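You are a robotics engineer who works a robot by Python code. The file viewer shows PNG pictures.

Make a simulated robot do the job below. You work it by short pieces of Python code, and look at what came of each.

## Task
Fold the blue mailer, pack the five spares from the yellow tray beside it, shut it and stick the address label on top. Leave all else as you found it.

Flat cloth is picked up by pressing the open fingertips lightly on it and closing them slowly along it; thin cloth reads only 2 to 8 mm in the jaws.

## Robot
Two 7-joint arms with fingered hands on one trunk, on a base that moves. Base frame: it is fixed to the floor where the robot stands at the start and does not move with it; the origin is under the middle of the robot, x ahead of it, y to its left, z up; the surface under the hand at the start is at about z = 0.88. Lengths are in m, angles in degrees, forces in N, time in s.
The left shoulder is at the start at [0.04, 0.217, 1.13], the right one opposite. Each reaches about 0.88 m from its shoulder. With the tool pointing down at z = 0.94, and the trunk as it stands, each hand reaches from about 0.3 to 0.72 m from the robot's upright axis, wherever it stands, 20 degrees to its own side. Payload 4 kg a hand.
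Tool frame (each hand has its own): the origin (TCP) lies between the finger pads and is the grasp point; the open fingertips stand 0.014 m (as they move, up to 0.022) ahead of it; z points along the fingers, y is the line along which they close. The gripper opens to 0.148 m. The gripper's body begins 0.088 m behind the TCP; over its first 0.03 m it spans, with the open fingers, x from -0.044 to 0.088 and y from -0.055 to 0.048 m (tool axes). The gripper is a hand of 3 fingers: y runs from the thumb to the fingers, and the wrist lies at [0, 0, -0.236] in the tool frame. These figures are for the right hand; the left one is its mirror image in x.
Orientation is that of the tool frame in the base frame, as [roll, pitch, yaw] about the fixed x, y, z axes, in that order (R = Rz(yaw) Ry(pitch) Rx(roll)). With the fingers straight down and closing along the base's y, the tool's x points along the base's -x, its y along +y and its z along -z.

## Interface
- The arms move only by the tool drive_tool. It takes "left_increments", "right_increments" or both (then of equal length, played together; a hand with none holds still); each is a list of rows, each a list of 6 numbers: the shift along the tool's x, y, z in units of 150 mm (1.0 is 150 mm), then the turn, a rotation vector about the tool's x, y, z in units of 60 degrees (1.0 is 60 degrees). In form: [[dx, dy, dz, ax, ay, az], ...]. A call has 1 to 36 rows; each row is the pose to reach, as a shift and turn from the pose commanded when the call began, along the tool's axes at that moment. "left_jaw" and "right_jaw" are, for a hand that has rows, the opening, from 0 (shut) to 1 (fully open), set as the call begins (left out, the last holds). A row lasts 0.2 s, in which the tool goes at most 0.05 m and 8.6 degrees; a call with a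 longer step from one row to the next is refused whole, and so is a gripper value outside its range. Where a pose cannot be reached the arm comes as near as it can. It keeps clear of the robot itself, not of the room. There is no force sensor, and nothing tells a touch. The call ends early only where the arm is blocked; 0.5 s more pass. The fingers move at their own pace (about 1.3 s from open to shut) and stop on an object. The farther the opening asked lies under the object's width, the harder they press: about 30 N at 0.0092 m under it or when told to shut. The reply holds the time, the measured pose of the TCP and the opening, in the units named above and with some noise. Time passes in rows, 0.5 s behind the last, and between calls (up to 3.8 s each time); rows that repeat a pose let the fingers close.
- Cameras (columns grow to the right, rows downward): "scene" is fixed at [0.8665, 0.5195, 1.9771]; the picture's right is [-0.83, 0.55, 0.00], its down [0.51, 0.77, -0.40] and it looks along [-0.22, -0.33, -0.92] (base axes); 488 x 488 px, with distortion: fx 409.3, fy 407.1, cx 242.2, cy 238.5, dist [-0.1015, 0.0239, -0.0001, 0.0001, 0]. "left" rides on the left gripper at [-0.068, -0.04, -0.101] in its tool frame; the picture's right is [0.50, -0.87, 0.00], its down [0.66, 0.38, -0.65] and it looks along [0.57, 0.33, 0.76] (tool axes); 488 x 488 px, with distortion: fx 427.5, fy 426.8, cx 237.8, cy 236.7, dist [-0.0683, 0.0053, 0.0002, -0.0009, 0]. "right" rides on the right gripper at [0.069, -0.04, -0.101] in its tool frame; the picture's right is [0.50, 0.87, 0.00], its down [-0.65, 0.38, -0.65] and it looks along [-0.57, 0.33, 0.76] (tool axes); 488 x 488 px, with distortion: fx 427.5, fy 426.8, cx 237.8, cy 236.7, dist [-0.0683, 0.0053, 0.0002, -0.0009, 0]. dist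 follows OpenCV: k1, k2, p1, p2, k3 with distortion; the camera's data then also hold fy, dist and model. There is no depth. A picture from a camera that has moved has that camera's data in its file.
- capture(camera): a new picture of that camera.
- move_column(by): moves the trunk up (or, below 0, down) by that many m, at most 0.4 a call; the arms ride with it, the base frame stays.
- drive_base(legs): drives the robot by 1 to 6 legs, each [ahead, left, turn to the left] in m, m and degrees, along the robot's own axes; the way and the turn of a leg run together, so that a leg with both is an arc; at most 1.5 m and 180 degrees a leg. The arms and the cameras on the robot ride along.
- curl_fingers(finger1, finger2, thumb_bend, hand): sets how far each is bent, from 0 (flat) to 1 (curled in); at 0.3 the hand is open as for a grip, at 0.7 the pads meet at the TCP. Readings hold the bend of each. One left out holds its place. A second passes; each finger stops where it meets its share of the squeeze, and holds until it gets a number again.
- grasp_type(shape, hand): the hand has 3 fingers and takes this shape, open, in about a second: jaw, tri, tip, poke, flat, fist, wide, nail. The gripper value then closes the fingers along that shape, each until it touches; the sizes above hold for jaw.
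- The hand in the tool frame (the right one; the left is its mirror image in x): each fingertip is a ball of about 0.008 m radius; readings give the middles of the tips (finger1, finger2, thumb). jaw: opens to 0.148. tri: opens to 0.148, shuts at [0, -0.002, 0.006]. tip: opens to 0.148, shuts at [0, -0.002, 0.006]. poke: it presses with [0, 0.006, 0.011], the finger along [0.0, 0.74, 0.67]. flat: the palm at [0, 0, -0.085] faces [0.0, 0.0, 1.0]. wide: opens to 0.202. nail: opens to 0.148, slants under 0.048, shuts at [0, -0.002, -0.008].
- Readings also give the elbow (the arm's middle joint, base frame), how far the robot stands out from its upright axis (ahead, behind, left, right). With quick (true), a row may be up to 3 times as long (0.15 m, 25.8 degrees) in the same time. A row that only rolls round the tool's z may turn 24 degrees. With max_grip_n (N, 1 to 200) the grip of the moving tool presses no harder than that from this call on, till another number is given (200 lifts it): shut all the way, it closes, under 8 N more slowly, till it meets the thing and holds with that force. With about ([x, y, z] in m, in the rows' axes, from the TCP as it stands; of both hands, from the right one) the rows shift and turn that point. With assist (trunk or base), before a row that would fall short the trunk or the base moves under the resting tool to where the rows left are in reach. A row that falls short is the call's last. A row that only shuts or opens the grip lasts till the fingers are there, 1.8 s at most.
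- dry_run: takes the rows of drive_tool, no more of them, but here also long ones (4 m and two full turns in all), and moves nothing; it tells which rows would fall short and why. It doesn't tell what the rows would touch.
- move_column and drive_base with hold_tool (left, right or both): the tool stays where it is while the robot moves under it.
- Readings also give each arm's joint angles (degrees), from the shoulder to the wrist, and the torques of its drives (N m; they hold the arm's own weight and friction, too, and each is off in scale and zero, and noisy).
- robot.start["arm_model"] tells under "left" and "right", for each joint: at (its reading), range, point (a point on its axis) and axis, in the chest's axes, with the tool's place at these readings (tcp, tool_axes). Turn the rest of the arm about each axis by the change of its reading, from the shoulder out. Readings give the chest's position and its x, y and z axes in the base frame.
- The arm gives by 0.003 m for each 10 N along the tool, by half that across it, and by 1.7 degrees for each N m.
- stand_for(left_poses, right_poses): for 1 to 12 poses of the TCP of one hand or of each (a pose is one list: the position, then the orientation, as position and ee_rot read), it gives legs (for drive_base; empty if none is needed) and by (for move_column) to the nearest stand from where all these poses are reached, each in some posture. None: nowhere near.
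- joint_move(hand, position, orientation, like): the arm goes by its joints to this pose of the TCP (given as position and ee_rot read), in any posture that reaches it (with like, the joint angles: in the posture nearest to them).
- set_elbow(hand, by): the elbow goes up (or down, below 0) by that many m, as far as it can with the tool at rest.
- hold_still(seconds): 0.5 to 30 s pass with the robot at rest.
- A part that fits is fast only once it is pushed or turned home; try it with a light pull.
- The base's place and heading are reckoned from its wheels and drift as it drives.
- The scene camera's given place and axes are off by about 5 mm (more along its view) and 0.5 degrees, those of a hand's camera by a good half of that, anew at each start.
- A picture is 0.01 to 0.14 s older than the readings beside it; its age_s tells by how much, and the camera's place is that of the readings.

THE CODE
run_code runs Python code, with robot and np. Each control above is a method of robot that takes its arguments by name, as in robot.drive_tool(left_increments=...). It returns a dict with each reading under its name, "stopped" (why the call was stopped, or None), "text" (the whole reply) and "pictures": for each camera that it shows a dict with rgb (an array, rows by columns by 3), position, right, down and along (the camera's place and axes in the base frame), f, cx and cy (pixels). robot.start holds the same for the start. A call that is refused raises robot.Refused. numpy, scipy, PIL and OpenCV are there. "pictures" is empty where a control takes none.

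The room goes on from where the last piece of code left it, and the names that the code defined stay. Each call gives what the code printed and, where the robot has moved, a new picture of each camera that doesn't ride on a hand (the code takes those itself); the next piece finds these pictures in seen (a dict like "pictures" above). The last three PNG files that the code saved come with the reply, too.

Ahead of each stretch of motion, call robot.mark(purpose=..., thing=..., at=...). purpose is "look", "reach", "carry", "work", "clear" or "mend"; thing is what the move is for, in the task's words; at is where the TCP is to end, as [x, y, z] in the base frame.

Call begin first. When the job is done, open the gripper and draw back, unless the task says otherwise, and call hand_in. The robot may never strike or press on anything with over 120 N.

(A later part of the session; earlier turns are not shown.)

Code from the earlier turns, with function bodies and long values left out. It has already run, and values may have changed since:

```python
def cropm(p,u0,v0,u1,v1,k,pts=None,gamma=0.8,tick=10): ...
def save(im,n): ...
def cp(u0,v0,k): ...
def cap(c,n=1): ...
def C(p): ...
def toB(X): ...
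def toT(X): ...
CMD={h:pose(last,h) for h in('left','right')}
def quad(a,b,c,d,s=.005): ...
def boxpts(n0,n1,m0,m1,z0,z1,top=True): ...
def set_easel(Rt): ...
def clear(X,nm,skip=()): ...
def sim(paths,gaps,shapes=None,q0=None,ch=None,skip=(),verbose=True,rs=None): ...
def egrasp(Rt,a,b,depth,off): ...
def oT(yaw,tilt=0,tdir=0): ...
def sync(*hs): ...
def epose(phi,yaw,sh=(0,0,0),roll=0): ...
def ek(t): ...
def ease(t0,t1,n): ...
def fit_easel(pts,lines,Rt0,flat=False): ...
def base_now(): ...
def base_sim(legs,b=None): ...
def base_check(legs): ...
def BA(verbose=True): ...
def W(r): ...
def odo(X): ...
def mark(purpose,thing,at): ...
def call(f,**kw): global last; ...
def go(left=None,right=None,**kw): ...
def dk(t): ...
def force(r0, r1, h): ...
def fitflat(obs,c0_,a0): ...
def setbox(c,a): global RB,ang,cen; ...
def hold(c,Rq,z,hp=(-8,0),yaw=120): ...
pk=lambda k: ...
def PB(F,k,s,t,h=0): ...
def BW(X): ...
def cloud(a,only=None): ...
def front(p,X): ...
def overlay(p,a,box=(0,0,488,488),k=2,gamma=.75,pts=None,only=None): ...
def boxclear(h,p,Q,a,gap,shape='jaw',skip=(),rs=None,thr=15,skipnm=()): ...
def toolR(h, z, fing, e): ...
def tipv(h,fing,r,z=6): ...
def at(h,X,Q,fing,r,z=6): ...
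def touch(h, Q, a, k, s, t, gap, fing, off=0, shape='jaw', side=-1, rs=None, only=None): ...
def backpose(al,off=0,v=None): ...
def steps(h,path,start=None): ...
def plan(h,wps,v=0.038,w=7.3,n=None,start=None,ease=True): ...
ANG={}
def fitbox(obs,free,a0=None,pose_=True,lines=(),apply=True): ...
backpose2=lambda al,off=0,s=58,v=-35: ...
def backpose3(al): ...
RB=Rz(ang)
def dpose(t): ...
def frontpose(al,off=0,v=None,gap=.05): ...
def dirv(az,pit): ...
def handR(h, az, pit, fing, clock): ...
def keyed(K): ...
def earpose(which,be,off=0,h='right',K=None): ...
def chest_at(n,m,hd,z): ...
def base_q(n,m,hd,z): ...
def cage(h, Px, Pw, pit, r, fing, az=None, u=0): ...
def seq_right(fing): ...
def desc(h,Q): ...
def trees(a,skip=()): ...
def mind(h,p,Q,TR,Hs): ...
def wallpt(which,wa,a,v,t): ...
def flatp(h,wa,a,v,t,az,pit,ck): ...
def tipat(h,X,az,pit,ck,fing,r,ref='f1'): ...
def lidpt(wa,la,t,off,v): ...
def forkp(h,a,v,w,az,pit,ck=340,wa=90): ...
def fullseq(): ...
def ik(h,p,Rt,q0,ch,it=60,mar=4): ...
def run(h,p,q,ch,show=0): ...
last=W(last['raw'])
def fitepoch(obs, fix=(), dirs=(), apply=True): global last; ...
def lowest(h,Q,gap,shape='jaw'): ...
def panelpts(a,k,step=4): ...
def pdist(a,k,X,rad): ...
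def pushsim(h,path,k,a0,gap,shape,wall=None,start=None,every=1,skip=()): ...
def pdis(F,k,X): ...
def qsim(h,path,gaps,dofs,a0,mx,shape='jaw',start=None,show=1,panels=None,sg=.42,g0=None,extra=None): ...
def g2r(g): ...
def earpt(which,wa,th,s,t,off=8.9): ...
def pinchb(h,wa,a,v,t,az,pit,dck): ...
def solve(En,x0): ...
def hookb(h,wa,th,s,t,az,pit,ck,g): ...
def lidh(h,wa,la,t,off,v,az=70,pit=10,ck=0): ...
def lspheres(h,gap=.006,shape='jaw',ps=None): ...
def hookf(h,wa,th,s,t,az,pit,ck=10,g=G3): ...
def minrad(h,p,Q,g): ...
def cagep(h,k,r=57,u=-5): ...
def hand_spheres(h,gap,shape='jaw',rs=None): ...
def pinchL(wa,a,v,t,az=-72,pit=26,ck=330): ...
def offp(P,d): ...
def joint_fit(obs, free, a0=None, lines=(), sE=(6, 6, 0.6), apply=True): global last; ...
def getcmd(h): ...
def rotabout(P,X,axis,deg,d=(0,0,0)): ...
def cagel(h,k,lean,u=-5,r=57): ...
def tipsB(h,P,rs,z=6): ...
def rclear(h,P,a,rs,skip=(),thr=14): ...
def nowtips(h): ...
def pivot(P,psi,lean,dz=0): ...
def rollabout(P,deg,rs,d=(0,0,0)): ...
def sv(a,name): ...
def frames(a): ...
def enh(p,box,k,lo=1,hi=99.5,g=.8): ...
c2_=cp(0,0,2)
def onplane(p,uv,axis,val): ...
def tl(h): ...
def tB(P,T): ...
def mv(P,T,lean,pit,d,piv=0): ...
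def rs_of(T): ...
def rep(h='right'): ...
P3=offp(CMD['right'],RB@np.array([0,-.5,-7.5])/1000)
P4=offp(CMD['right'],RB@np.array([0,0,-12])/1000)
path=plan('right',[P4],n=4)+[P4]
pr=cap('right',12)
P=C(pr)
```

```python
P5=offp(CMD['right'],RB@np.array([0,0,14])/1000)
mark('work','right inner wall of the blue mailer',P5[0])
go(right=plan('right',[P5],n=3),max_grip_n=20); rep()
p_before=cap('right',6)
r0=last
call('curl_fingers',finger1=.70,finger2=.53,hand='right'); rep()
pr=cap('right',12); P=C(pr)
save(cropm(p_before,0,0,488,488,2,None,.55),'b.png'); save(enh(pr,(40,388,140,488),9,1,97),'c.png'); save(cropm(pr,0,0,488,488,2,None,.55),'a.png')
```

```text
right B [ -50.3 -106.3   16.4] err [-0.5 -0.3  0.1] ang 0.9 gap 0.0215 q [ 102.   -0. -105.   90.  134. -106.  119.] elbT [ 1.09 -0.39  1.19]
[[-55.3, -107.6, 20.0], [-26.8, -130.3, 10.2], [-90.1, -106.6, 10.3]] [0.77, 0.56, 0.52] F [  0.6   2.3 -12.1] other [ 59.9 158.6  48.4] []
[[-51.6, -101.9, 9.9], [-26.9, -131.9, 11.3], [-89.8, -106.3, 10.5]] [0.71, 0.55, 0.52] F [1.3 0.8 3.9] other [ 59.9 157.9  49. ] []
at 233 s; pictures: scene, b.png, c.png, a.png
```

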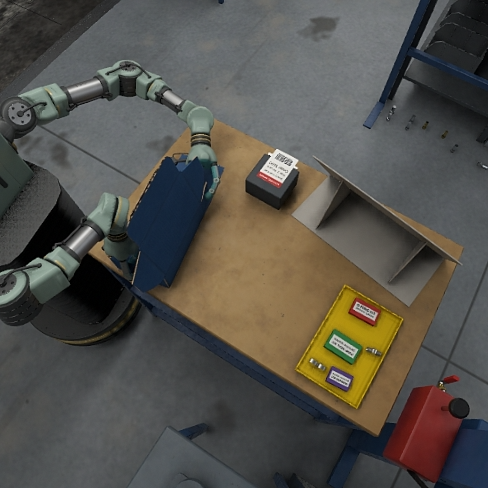

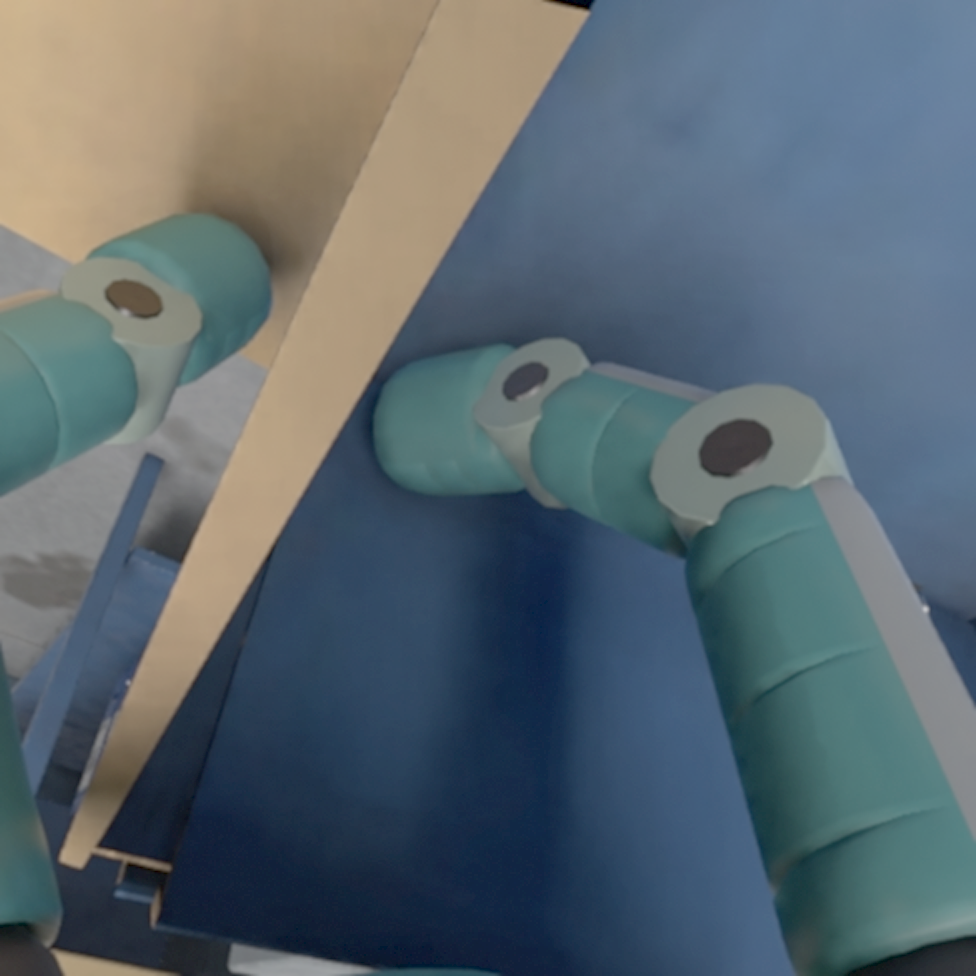

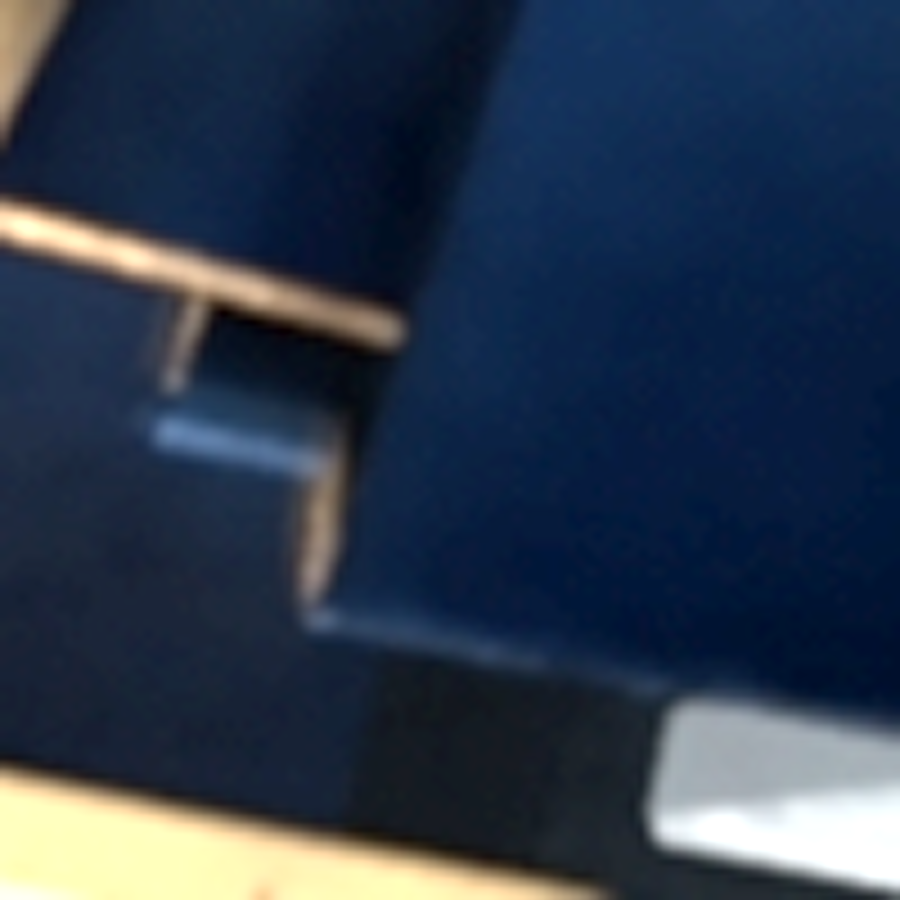

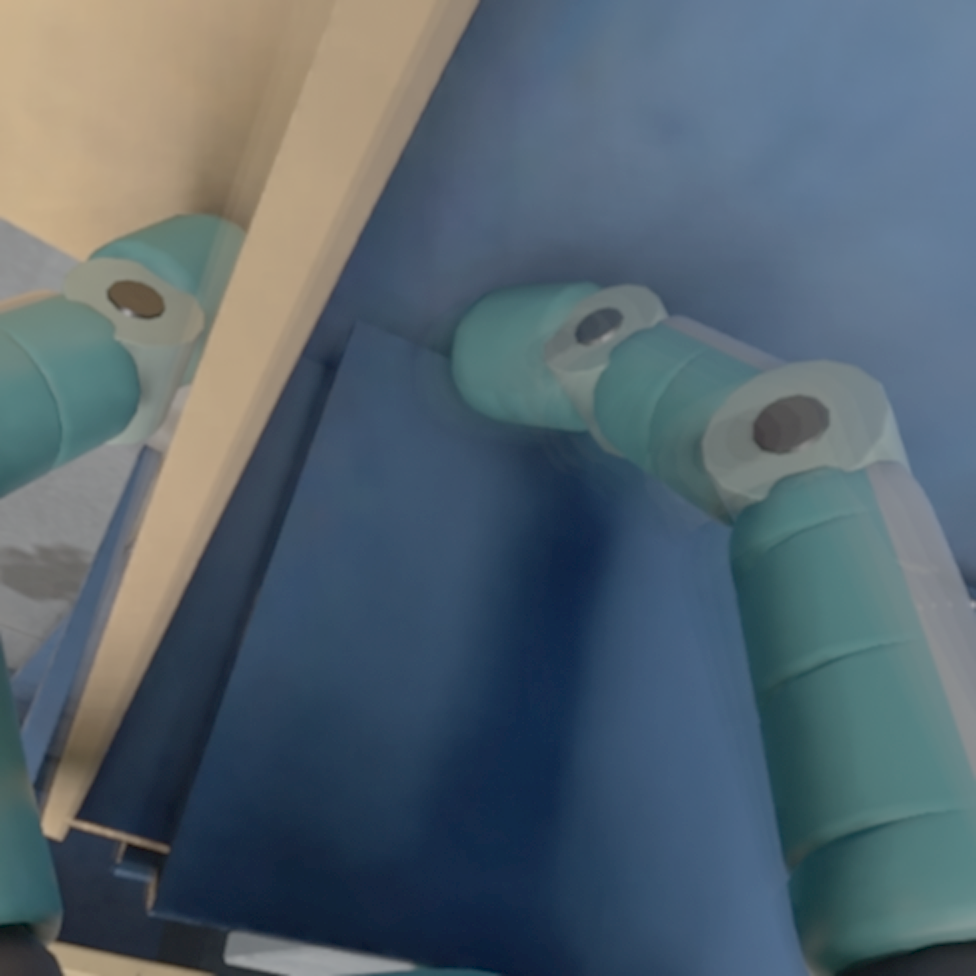

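```python
pr=cap('right',12); P=C(pr); pl=cap('left',8); ps=cap('scene',8)
save(enh(pr,(15,398,105,468),11,1,97),'c.png'); save(enh(pr,(130,140,240,210),9,1,85),'b.png')
save(overlay(pl,ANG,(0,0,488,488),2,.55,only=['base','back','ebL','lid','outL']),'a.png')
print(toB(P['position']).round(1), toB(nowtips('right')).round(1))
```

```text
[-90.9 -13.9 102.4] [[ -48.6  -97.7    9.9]
 [ -25.5 -133.4   12.9]
 [ -90.7 -107.    10.9]]
at 233 s; pictures: scene, c.png, b.png, a.png
```

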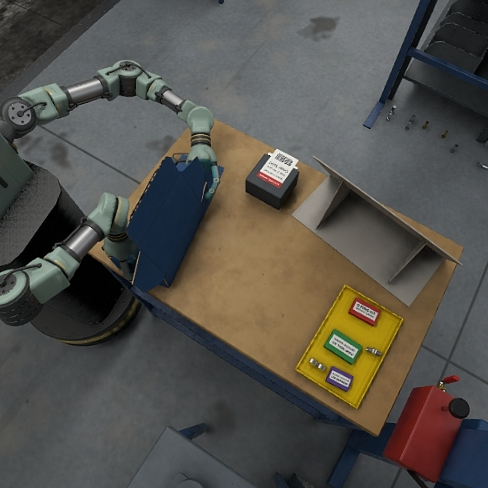

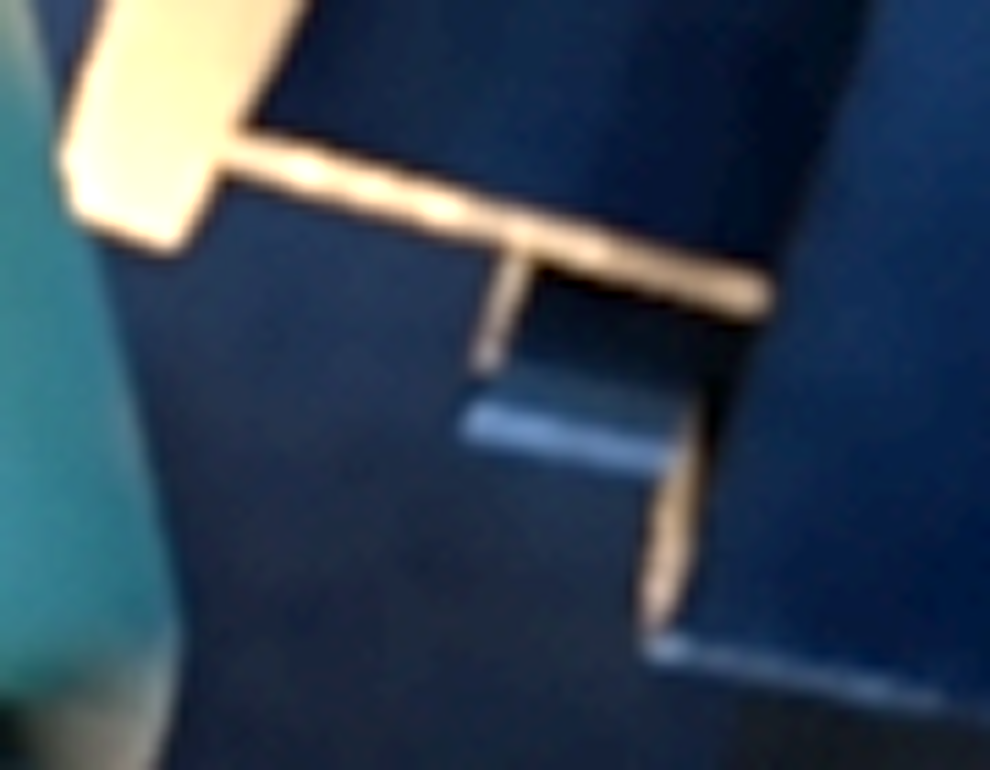

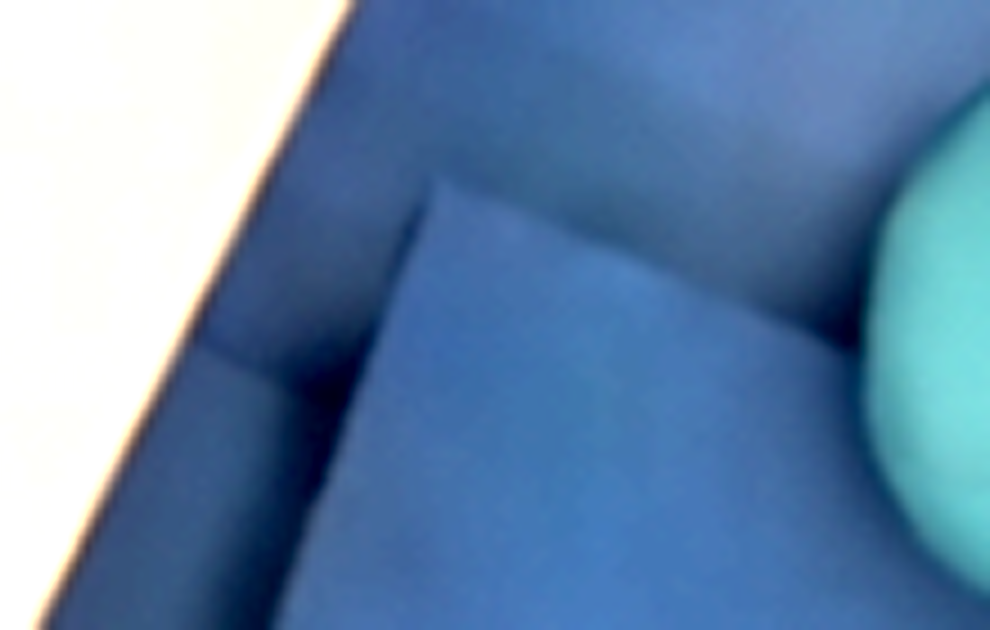

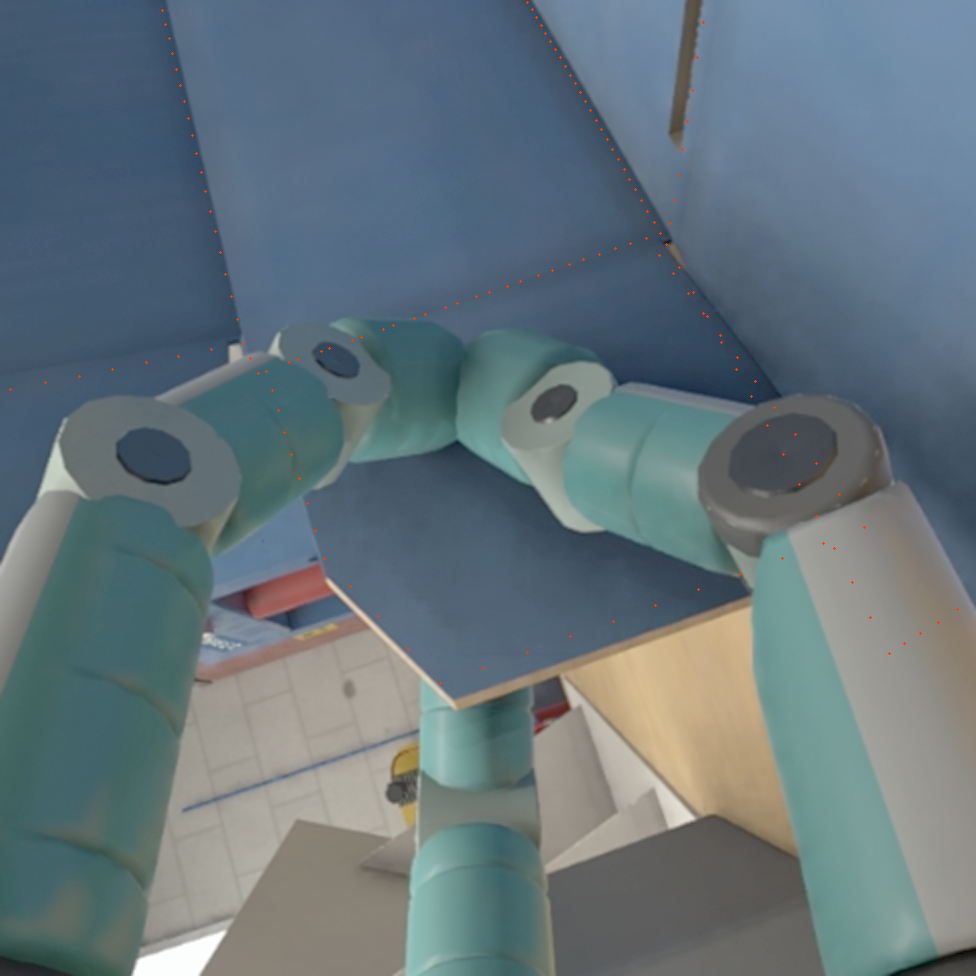

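```python
ca=cp(15,398,11); cb=cp(130,140,9)
for v in (-117.5,-119.5):
    a=onplane(P,ca(245,150),1,v); b=onplane(P,ca(765,293),1,v); print('ear top',a.round(2),b.round(2),'slope',np.degrees(np.arctan2(b[2]-a[2],b[0]-a[0])).round(1))
a=onplane(P,ca(475,422),1,-122.5); b=onplane(P,ca(655,457),1,-122.5); print('out top',a.round(2),b.round(2),np.degrees(np.arctan2(b[2]-a[2],b[0]-a[0])).round(1))
a=onplane(P,ca(660,650),1,-118); b=onplane(P,ca(940,695),1,-118); c=onplane(P,c2_(410,958),1,-118); print('in top',a.round(2),b.round(2),c.round(1),np.degrees(np.arctan2(b[2]-a[2],b[0]-a[0])).round(1))
print('front top',onplane(P,ca(170,250),1,-120).round(1),onplane(P,ca(72,212),1,-120).round(1))
print('ear foot',onplane(P,cb(200,345),2,2).round(1),onplane(P,cb(290,385),2,2).round(1))
for w in (3,5,7): print('in bottom',onplane(P,cb(437,178),2,w).round(1),onplane(P,cb(855,352),2,w).round(1))
PL=C(pl)
print(toB(PL['position']).round(1))
print('slot',onplane(PL,c2_(672,134),2,0).round(1),onplane(PL,c2_(684,147),2,0).round(1),onplane(PL,c2_(687,0),2,0).round(1),onplane(PL,c2_(702,5),2,0).round(1))
print('back crease',onplane(PL,c2_(533,0),2,0).round(1),onplane(PL,c2_(667,238),2,0).round(1))
for w in (82.5,83.5): print('lid crease',onplane(PL,c2_(166,0),2,w).round(1),onplane(PL,c2_(238,335),2,w).round(1))
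save(enh(pl,(315,0,375,90),11,1,99),'a.png')
```

```text
ear top [ -85.59 -117.5    80.74] [ -75.13 -117.5    81.09] slope 1.9
ear top [ -85.49 -119.5    80.32] [ -74.82 -119.5    80.68] slope 1.9
out top [ -79.29 -122.5    83.74] [ -75.61 -122.5    83.65] -1.5
in top [ -75.12 -118.     87.8 ] [ -69.59 -118.     87.57] [ -44.2 -118.    87.1] -2.3
front top [ -86.2 -120.    82.4] [ -88.2 -120.    82.1]
ear foot [ -76.3 -119.6    2. ] [ -72.7 -119.7    2. ]
in bottom [ -72.1 -106.1    3. ] [ -56.  -105.4    3. ]
in bottom [ -72.5 -104.2    5. ] [ -56.7 -103.5    5. ]
in bottom [ -72.9 -102.4    7. ] [ -57.4 -101.7    7. ]
[-53.1 217.4  58. ]
slot [ 55.3 119.    0. ] [ 54.2 123.4   0. ] [ 30.7 117.7   0. ] [ 28.5 122.   -0. ]
back crease [76.3 49.2  0. ] [ 77.8 122.9   0. ]
lid crease [85.7 -5.8 82.5] [ 74.9 115.8  82.5]
lid crease [ 91.4 -14.9  83.5] [ 80.1 111.6  83.5]
at 233 s; pictures: a.png
```

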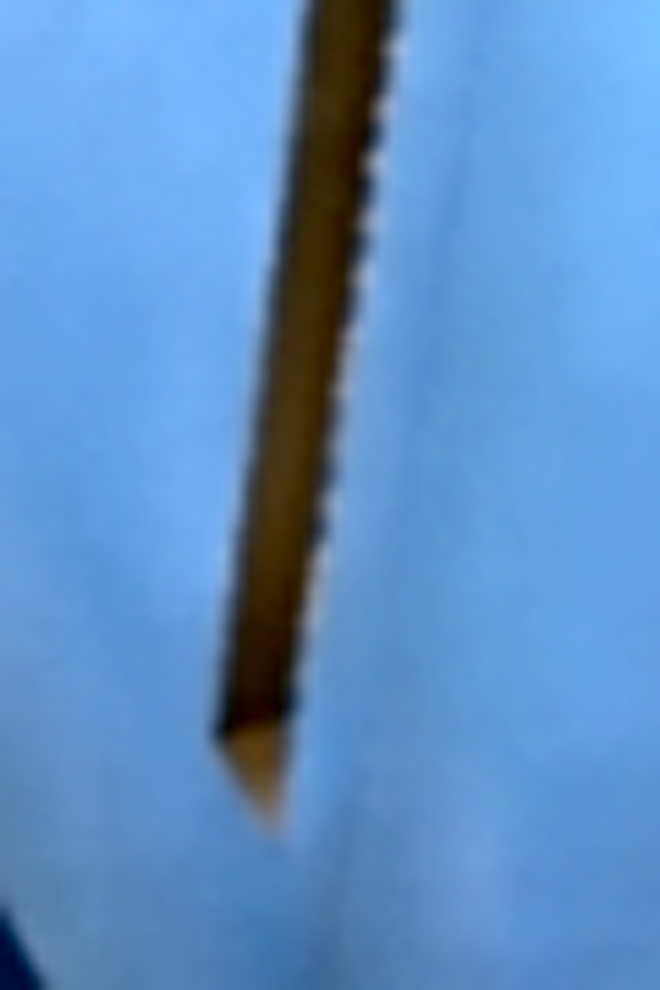

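```python
getcmd('right')
p,Q=CMD['right']; T0=(nowtips('right')-p)@Q; print((T0*1000).round(1), rs_of(T0))
ANG.update(front=82,inR=169,skR=-42)
P0=CMD['right']
for lean,pit,d in [(0,0,(0,0,0)),(-8,0,(0,0,2)),(-12,0,(0,0,3)),(-15,0,(0,0,4)),(-12,-6,(0,-3,5)),(-15,-6,(0,-3,6))]:
    P_=mv(P0,T0,lean,pit,d); print(lean,pit,tB(P_,T0).round(1).tolist(),rclear('right',P_,ANG,rs_of(T0),thr=25), '| at 90:',rclear('right',P_,dict(ANG,front=90),rs_of(T0),skip=('base','outR','inR','topR','efR','ebR','tuck','lid','dustR'),thr=25))
Hs,nm=hand_spheres('right',.05,'jaw',rs_of(T0)); 
for P_ in (P0,mv(P0,T0,-12,0,(0,0,3))):
    X=tB(P_,Hs[:,:3]); print([x.round(0).tolist() for x,n in zip(X,nm) if n.startswith('th') or n=='cam'])
```

```text
right cmd-meas [1.2 0.6 0.7] 0.0
[[  8.7   0.1   5.7]
 [-26.5  23.5  10.7]
 [ -1.  -42.    6.3]] [7.597074598739866, 34.74529380243481, 41.97360308247855]
0 0 [[-48.6, -97.7, 9.9], [-25.5, -133.4, 12.9], [-90.7, -107.0, 10.9]] base:2f1tip front:-5th efR:4f2 outR:-2f2 topR:-2f2 inR:-6f1tip | at 90: front:2thtip
-8 0 [[-48.6, -97.7, 11.9], [-25.3, -133.4, 11.7], [-90.2, -107.0, 18.8]] base:4f1tip front:-7th lid:8wrist tuck:2wrist efR:4f2 ebR:19f2 outR:-2f2 topR:-3f2 inR:-6f1tip | at 90: front:-2th
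-12 0 [[-48.6, -97.7, 12.9], [-25.3, -133.4, 11.0], [-89.6, -107.0, 22.7]] base:5f1tip front:-8th lid:-8wrist tuck:-13wrist efR:4f2 ebR:15f2 dustR:18wrist outR:-3f2 topR:-4f2 inR:-6f1tip | at 90: front:-2th
-15 0 [[-48.6, -97.7, 13.9], [-25.5, -133.4, 10.8], [-89.0, -107.0, 25.8]] base:5f1tip front:-8th lid:-21wrist tuck:-25wrist efR:5f2 ebR:13f2 dustR:10wrist outR:-4f2 topR:-5f2 inR:-5f1tip | at 90: front:-4th
-12 -6 [[-48.6, -100.7, 14.9], [-25.3, -136.1, 9.3], [-89.6, -111.0, 23.6]] base:6f1tip front:-6th lid:-7wrist tuck:-15wrist efR:3th ebR:21f2 dustR:4wrist outR:4f2 topR:4f2 inR:-8f1tip | at 90: front:-1th
-15 -6 [[-48.6, -100.7, 15.9], [-25.5, -135.9, 9.1], [-89.0, -111.2, 26.8]] base:7f1tip front:-9th lid:-19wrist tuck:-26wrist efR:2th ebR:18f2 dustR:-6wrist outR:3f2 topR:3f2 inR:-8f1tip | at 90: front:-2th
[[-82.0, -86.0, 103.0], [-87.0, -88.0, 95.0], [-93.0, -90.0, 86.0], [-98.0, -91.0, 78.0], [-103.0, -93.0, 70.0], [-109.0, -95.0, 62.0], [-106.0, -96.0, 54.0], [-104.0, -98.0, 47.0], [-101.0, -100.0, 39.0], [-99.0, -101.0, 32.0], [-96.0, -103.0, 25.0], [-94.0, -104.0, 18.0], [-91.0, -106.0, 11.0], [-91.0, -10.0, 109.0], [-80.0, -28.0, 123.0]]
[[-62.0, -86.0, 111.0], [-69.0, -88.0, 104.0], [-76.0, -90.0, 97.0], [-83.0, -91.0, 90.0], [-90.0, -93.0, 83.0], [-97.0, -95.0, 76.0], [-96.0, -96.0, 68.0], [-95.0, -98.0, 60.0], [-94.0, -100.0, 53.0], [-93.0, -101.0, 45.0], [-92.0, -103.0, 37.0], [-91.0, -104.0, 30.0], [-90.0, -106.0, 23.0], [-70.0, -10.0, 118.0], [-55.0, -28.0, 130.0]]
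at 233 s; pictures: scene
```

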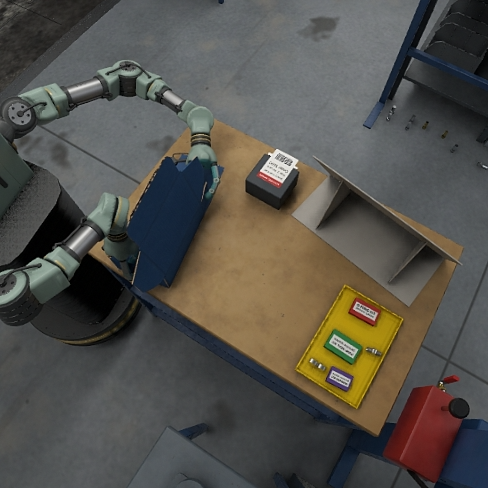

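```python
P1=mv(P0,T0,-13,-2,(-1,-1,1.5)); print(tB(P1,T0).round(1).tolist())
path=plan('right',[P1],n=5)
mark('mend','front wall of the blue mailer, to free the right inner wall',P1[0])
r0=last
go(right=path); rep()
pr=cap('right',10); P=C(pr)
save(cropm(pr,0,0,488,488,2,None,.55),'a.png')
```

```text
[[-49.6, -98.7, 11.4], [-26.4, -134.3, 7.9], [-90.4, -108.4, 21.5]]
right B [ -49.9 -106.4   19.7] err [-1.7 -0.1  1.2] ang 0.4 gap 0.0276 q [ 100.   -1. -104.   78.  147. -112.  108.] elbT [ 1.09 -0.39  1.18]
[[-50.2, -97.4, 11.7], [-22.6, -135.6, 7.3], [-90.1, -107.0, 22.3]] [0.69, 0.52, 0.52] F [-1.2  0.8 -1.3] other [ 59.5 158.   49. ] []
at 235 s; pictures: scene, a.png
```

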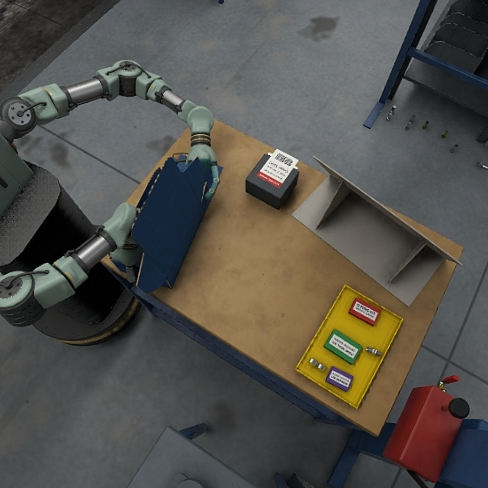

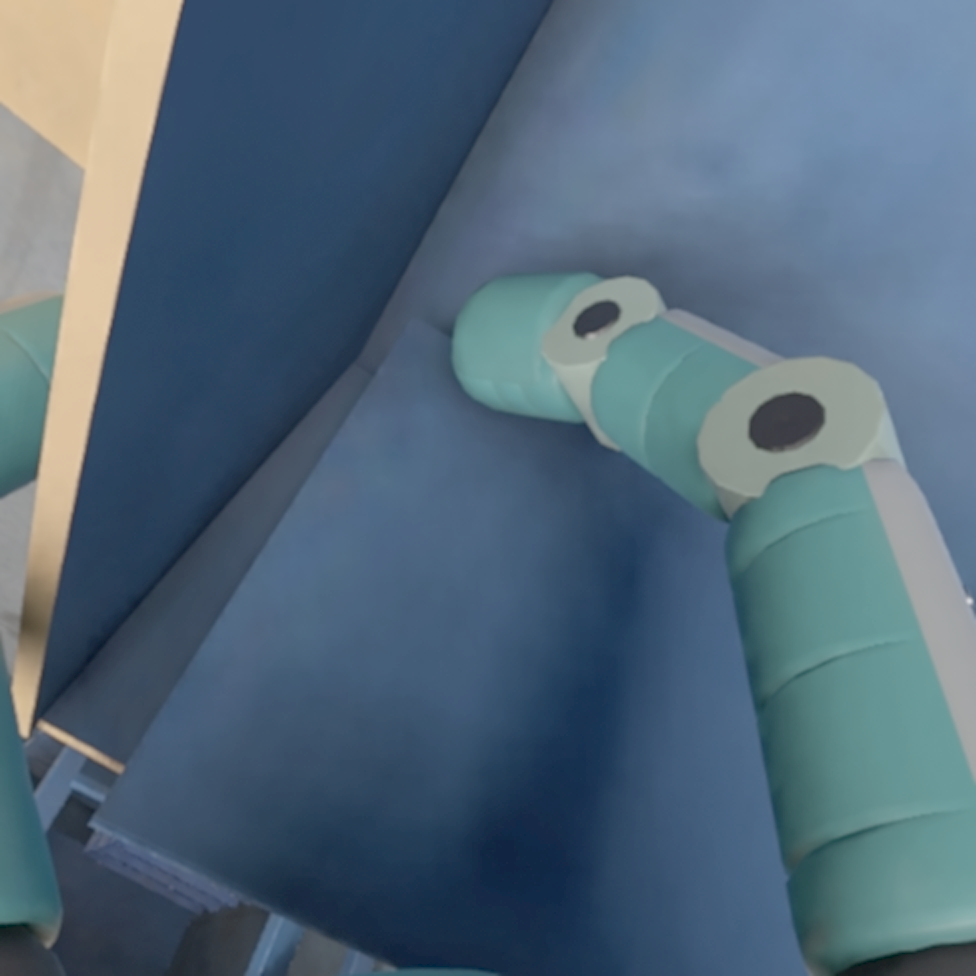

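```python
save(enh(pr,(0,300,110,440),7,1,97),'c.png')
print(toB(P['position']).round(1))
print('ear foot',onplane(P,c2_(357,362),2,2).round(1),onplane(P,c2_(376,375),2,2).round(1))
print('front crease',onplane(P,c2_(551,0),2,0).round(1),onplane(P,c2_(400,280),2,0).round(1))
for w in (3,5,7): print('in bottom',onplane(P,c2_(414,318),2,w).round(1),onplane(P,c2_(452,337),2,w).round(1))
print('front top',onplane(P,c2_(33,738),2,82).round(1),onplane(P,c2_(20,733),2,82).round(1),onplane(P,c2_(183,0),2,82).round(1),onplane(P,c2_(112,0),2,82).round(1))
for v in (-118,-120): print('ear top',onplane(P,c2_(40,722),1,v).round(1),onplane(P,c2_(123,769),1,v).round(1),'in top',onplane(P,c2_(92,824),1,v).round(1),onplane(P,c2_(390,964),1,v).round(1))
print('out top',onplane(P,c2_(74,786),1,-123).round(1),onplane(P,c2_(104,800),1,-123).round(1))
print('thumb edge',[onplane(P,c2_(*uv),1,-93).round(1) for uv in [(0,630),(20,735),(55,870)]])
pl=cap('left',6); ps=cap('scene',8); save(overlay(ps,ANG,(90,130,260,310),6,.7,only=['lid','tuck','dustL','dustR','front','back']),'b.png')
```

```text
[-68.3 -18.8 115.1]
ear foot [ -67.9 -123.3    2. ] [ -63.9 -123.5    2. ]
front crease [-72.  -55.2   0. ] [ -69.2 -104.6    0. ]
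in bottom [ -64.  -107.2    3. ] [ -57.1 -106.2    3. ]
in bottom [ -64.1 -105.6    5. ] [ -57.3 -104.6    5. ]
in bottom [ -64.1 -104.1    7. ] [ -57.5 -103.1    7. ]
front top [ -76.8 -126.    82. ] [ -78.4 -126.6   82. ] [-81.9 -37.7  82. ] [-84.8 -39.5  82. ]
ear top [ -76.5 -118.    82.7] [ -66.4 -118.    83. ] in top [ -66.2 -118.    89.4] [ -29.8 -118.    89. ]
ear top [ -76.7 -120.    82. ] [ -66.3 -120.    82.4] in top [ -66.2 -120.    88.9] [ -29.1 -120.    88.5]
out top [ -69.9 -123.    85.5] [ -66.3 -123.    85.3]
thumb edge [array([-81.4, -93. ,  85.8]), array([-75.1, -93. ,  92.5]), array([-67.4, -93. ,  99.9])]
at 235 s; pictures: c.png, b.png
```

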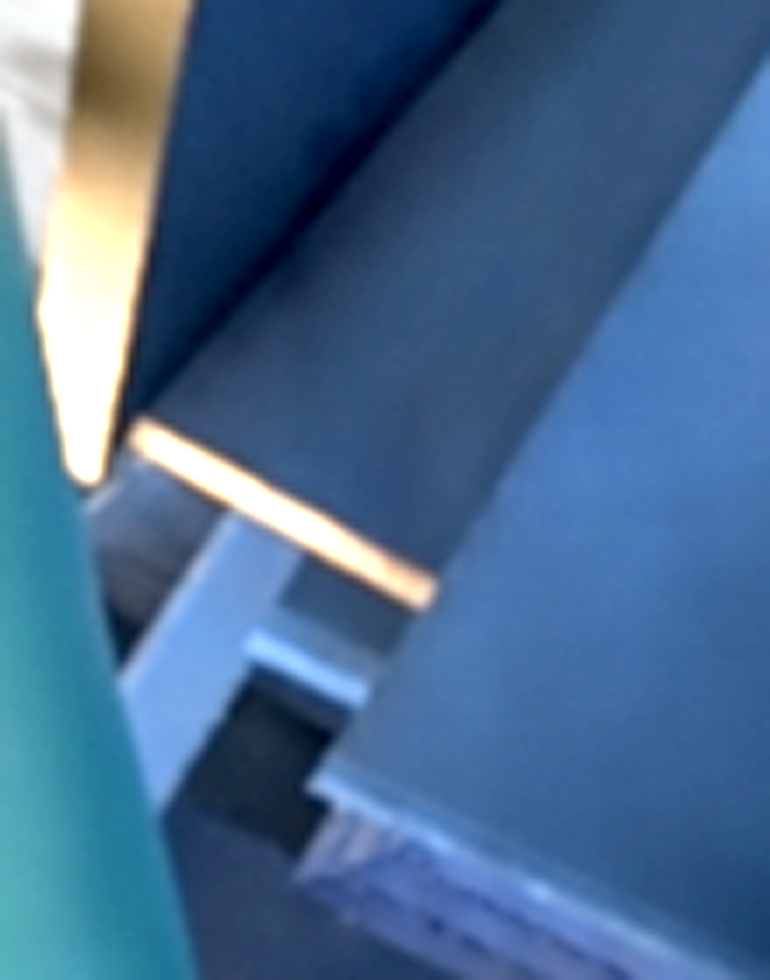

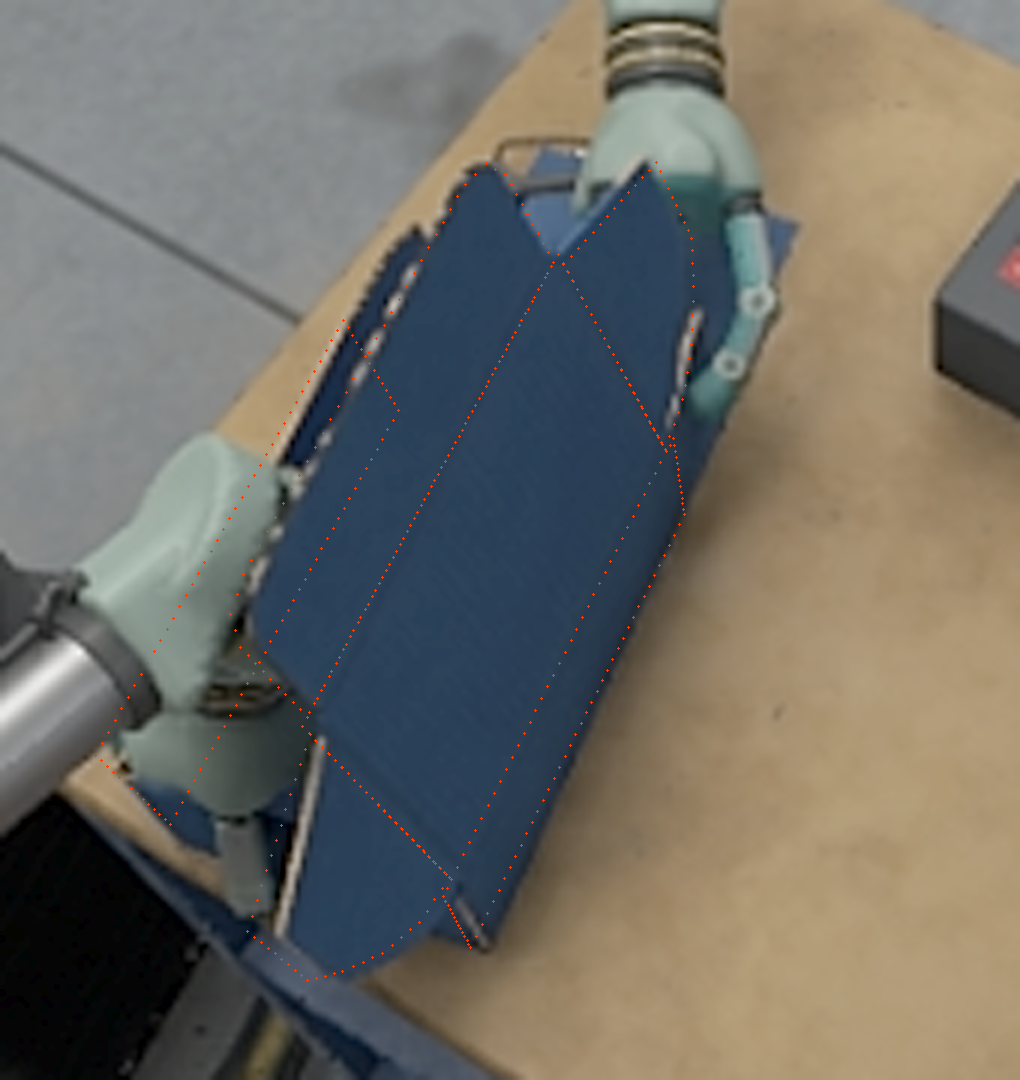

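```python
r0=last
mark('mend','right inner wall of the blue mailer',CMD['right'][0])
call('curl_fingers',finger1=.82,finger2=.60,hand='right'); rep()
print(toB(nowtips('right')).round(1).tolist())
cap('right',2); pr=cap('right',8); P=C(pr)
save(cropm(pr,0,0,488,488,2,None,.55),'a.png'); save(enh(pr,(0,320,110,440),8,1,97),'c.png')
```

```text
[[-52.9, -103.2, 17.5], [-30.7, -136.3, 9.4], [-90.9, -107.0, 21.6]] [0.74, 0.54, 0.52] F [ 1.6  1.2 -1. ] other [ 59.7 158.1  48.9] []
[[-51.6, -104.1, 16.9], [-30.4, -137.3, 8.9], [-90.4, -108.4, 20.9]]
at 236 s; pictures: scene, a.png, c.png
```

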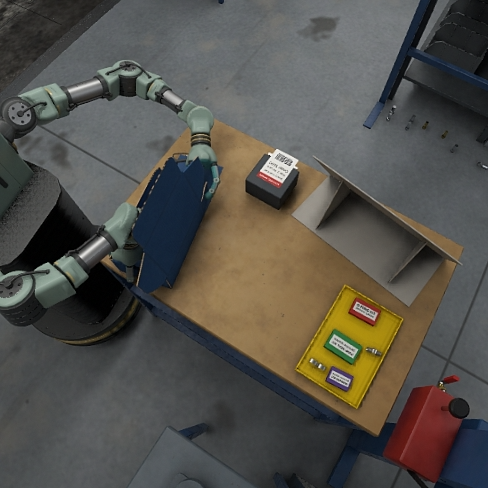

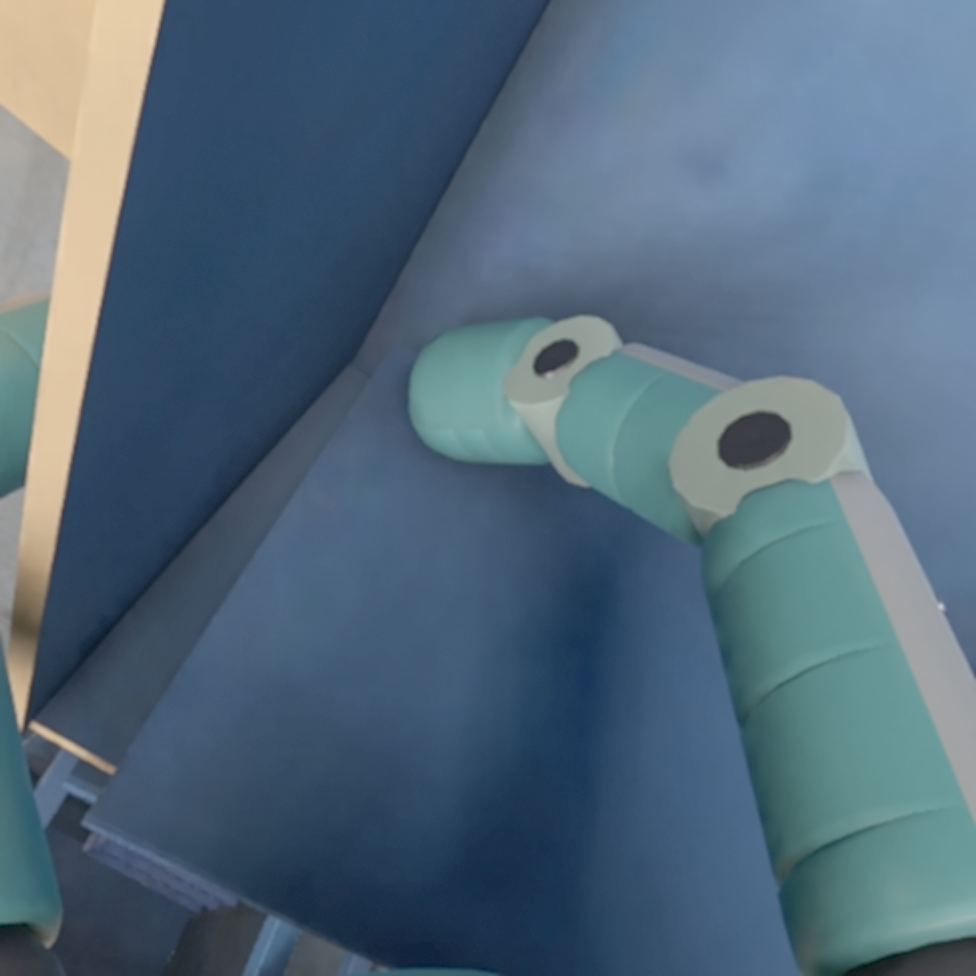

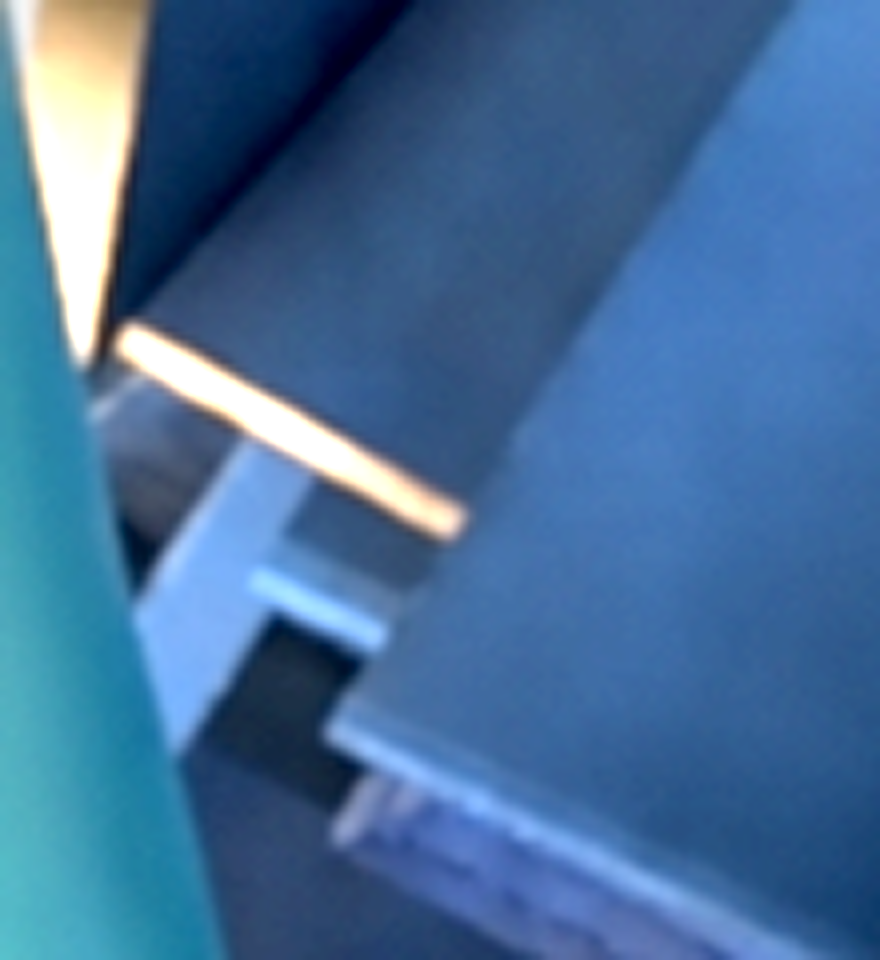

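```python
pl=cap('left',6); ps=cap('scene',8)
save(overlay(pl,ANG,(0,0,488,488),2,.55,only=['base','back','lid']),'b.png')
c6=cp(90,130,6)
save(cropm(ps,90,130,260,310,6,None,.7),'a.png')
```

```text
at 236 s; pictures: b.png, a.png
```

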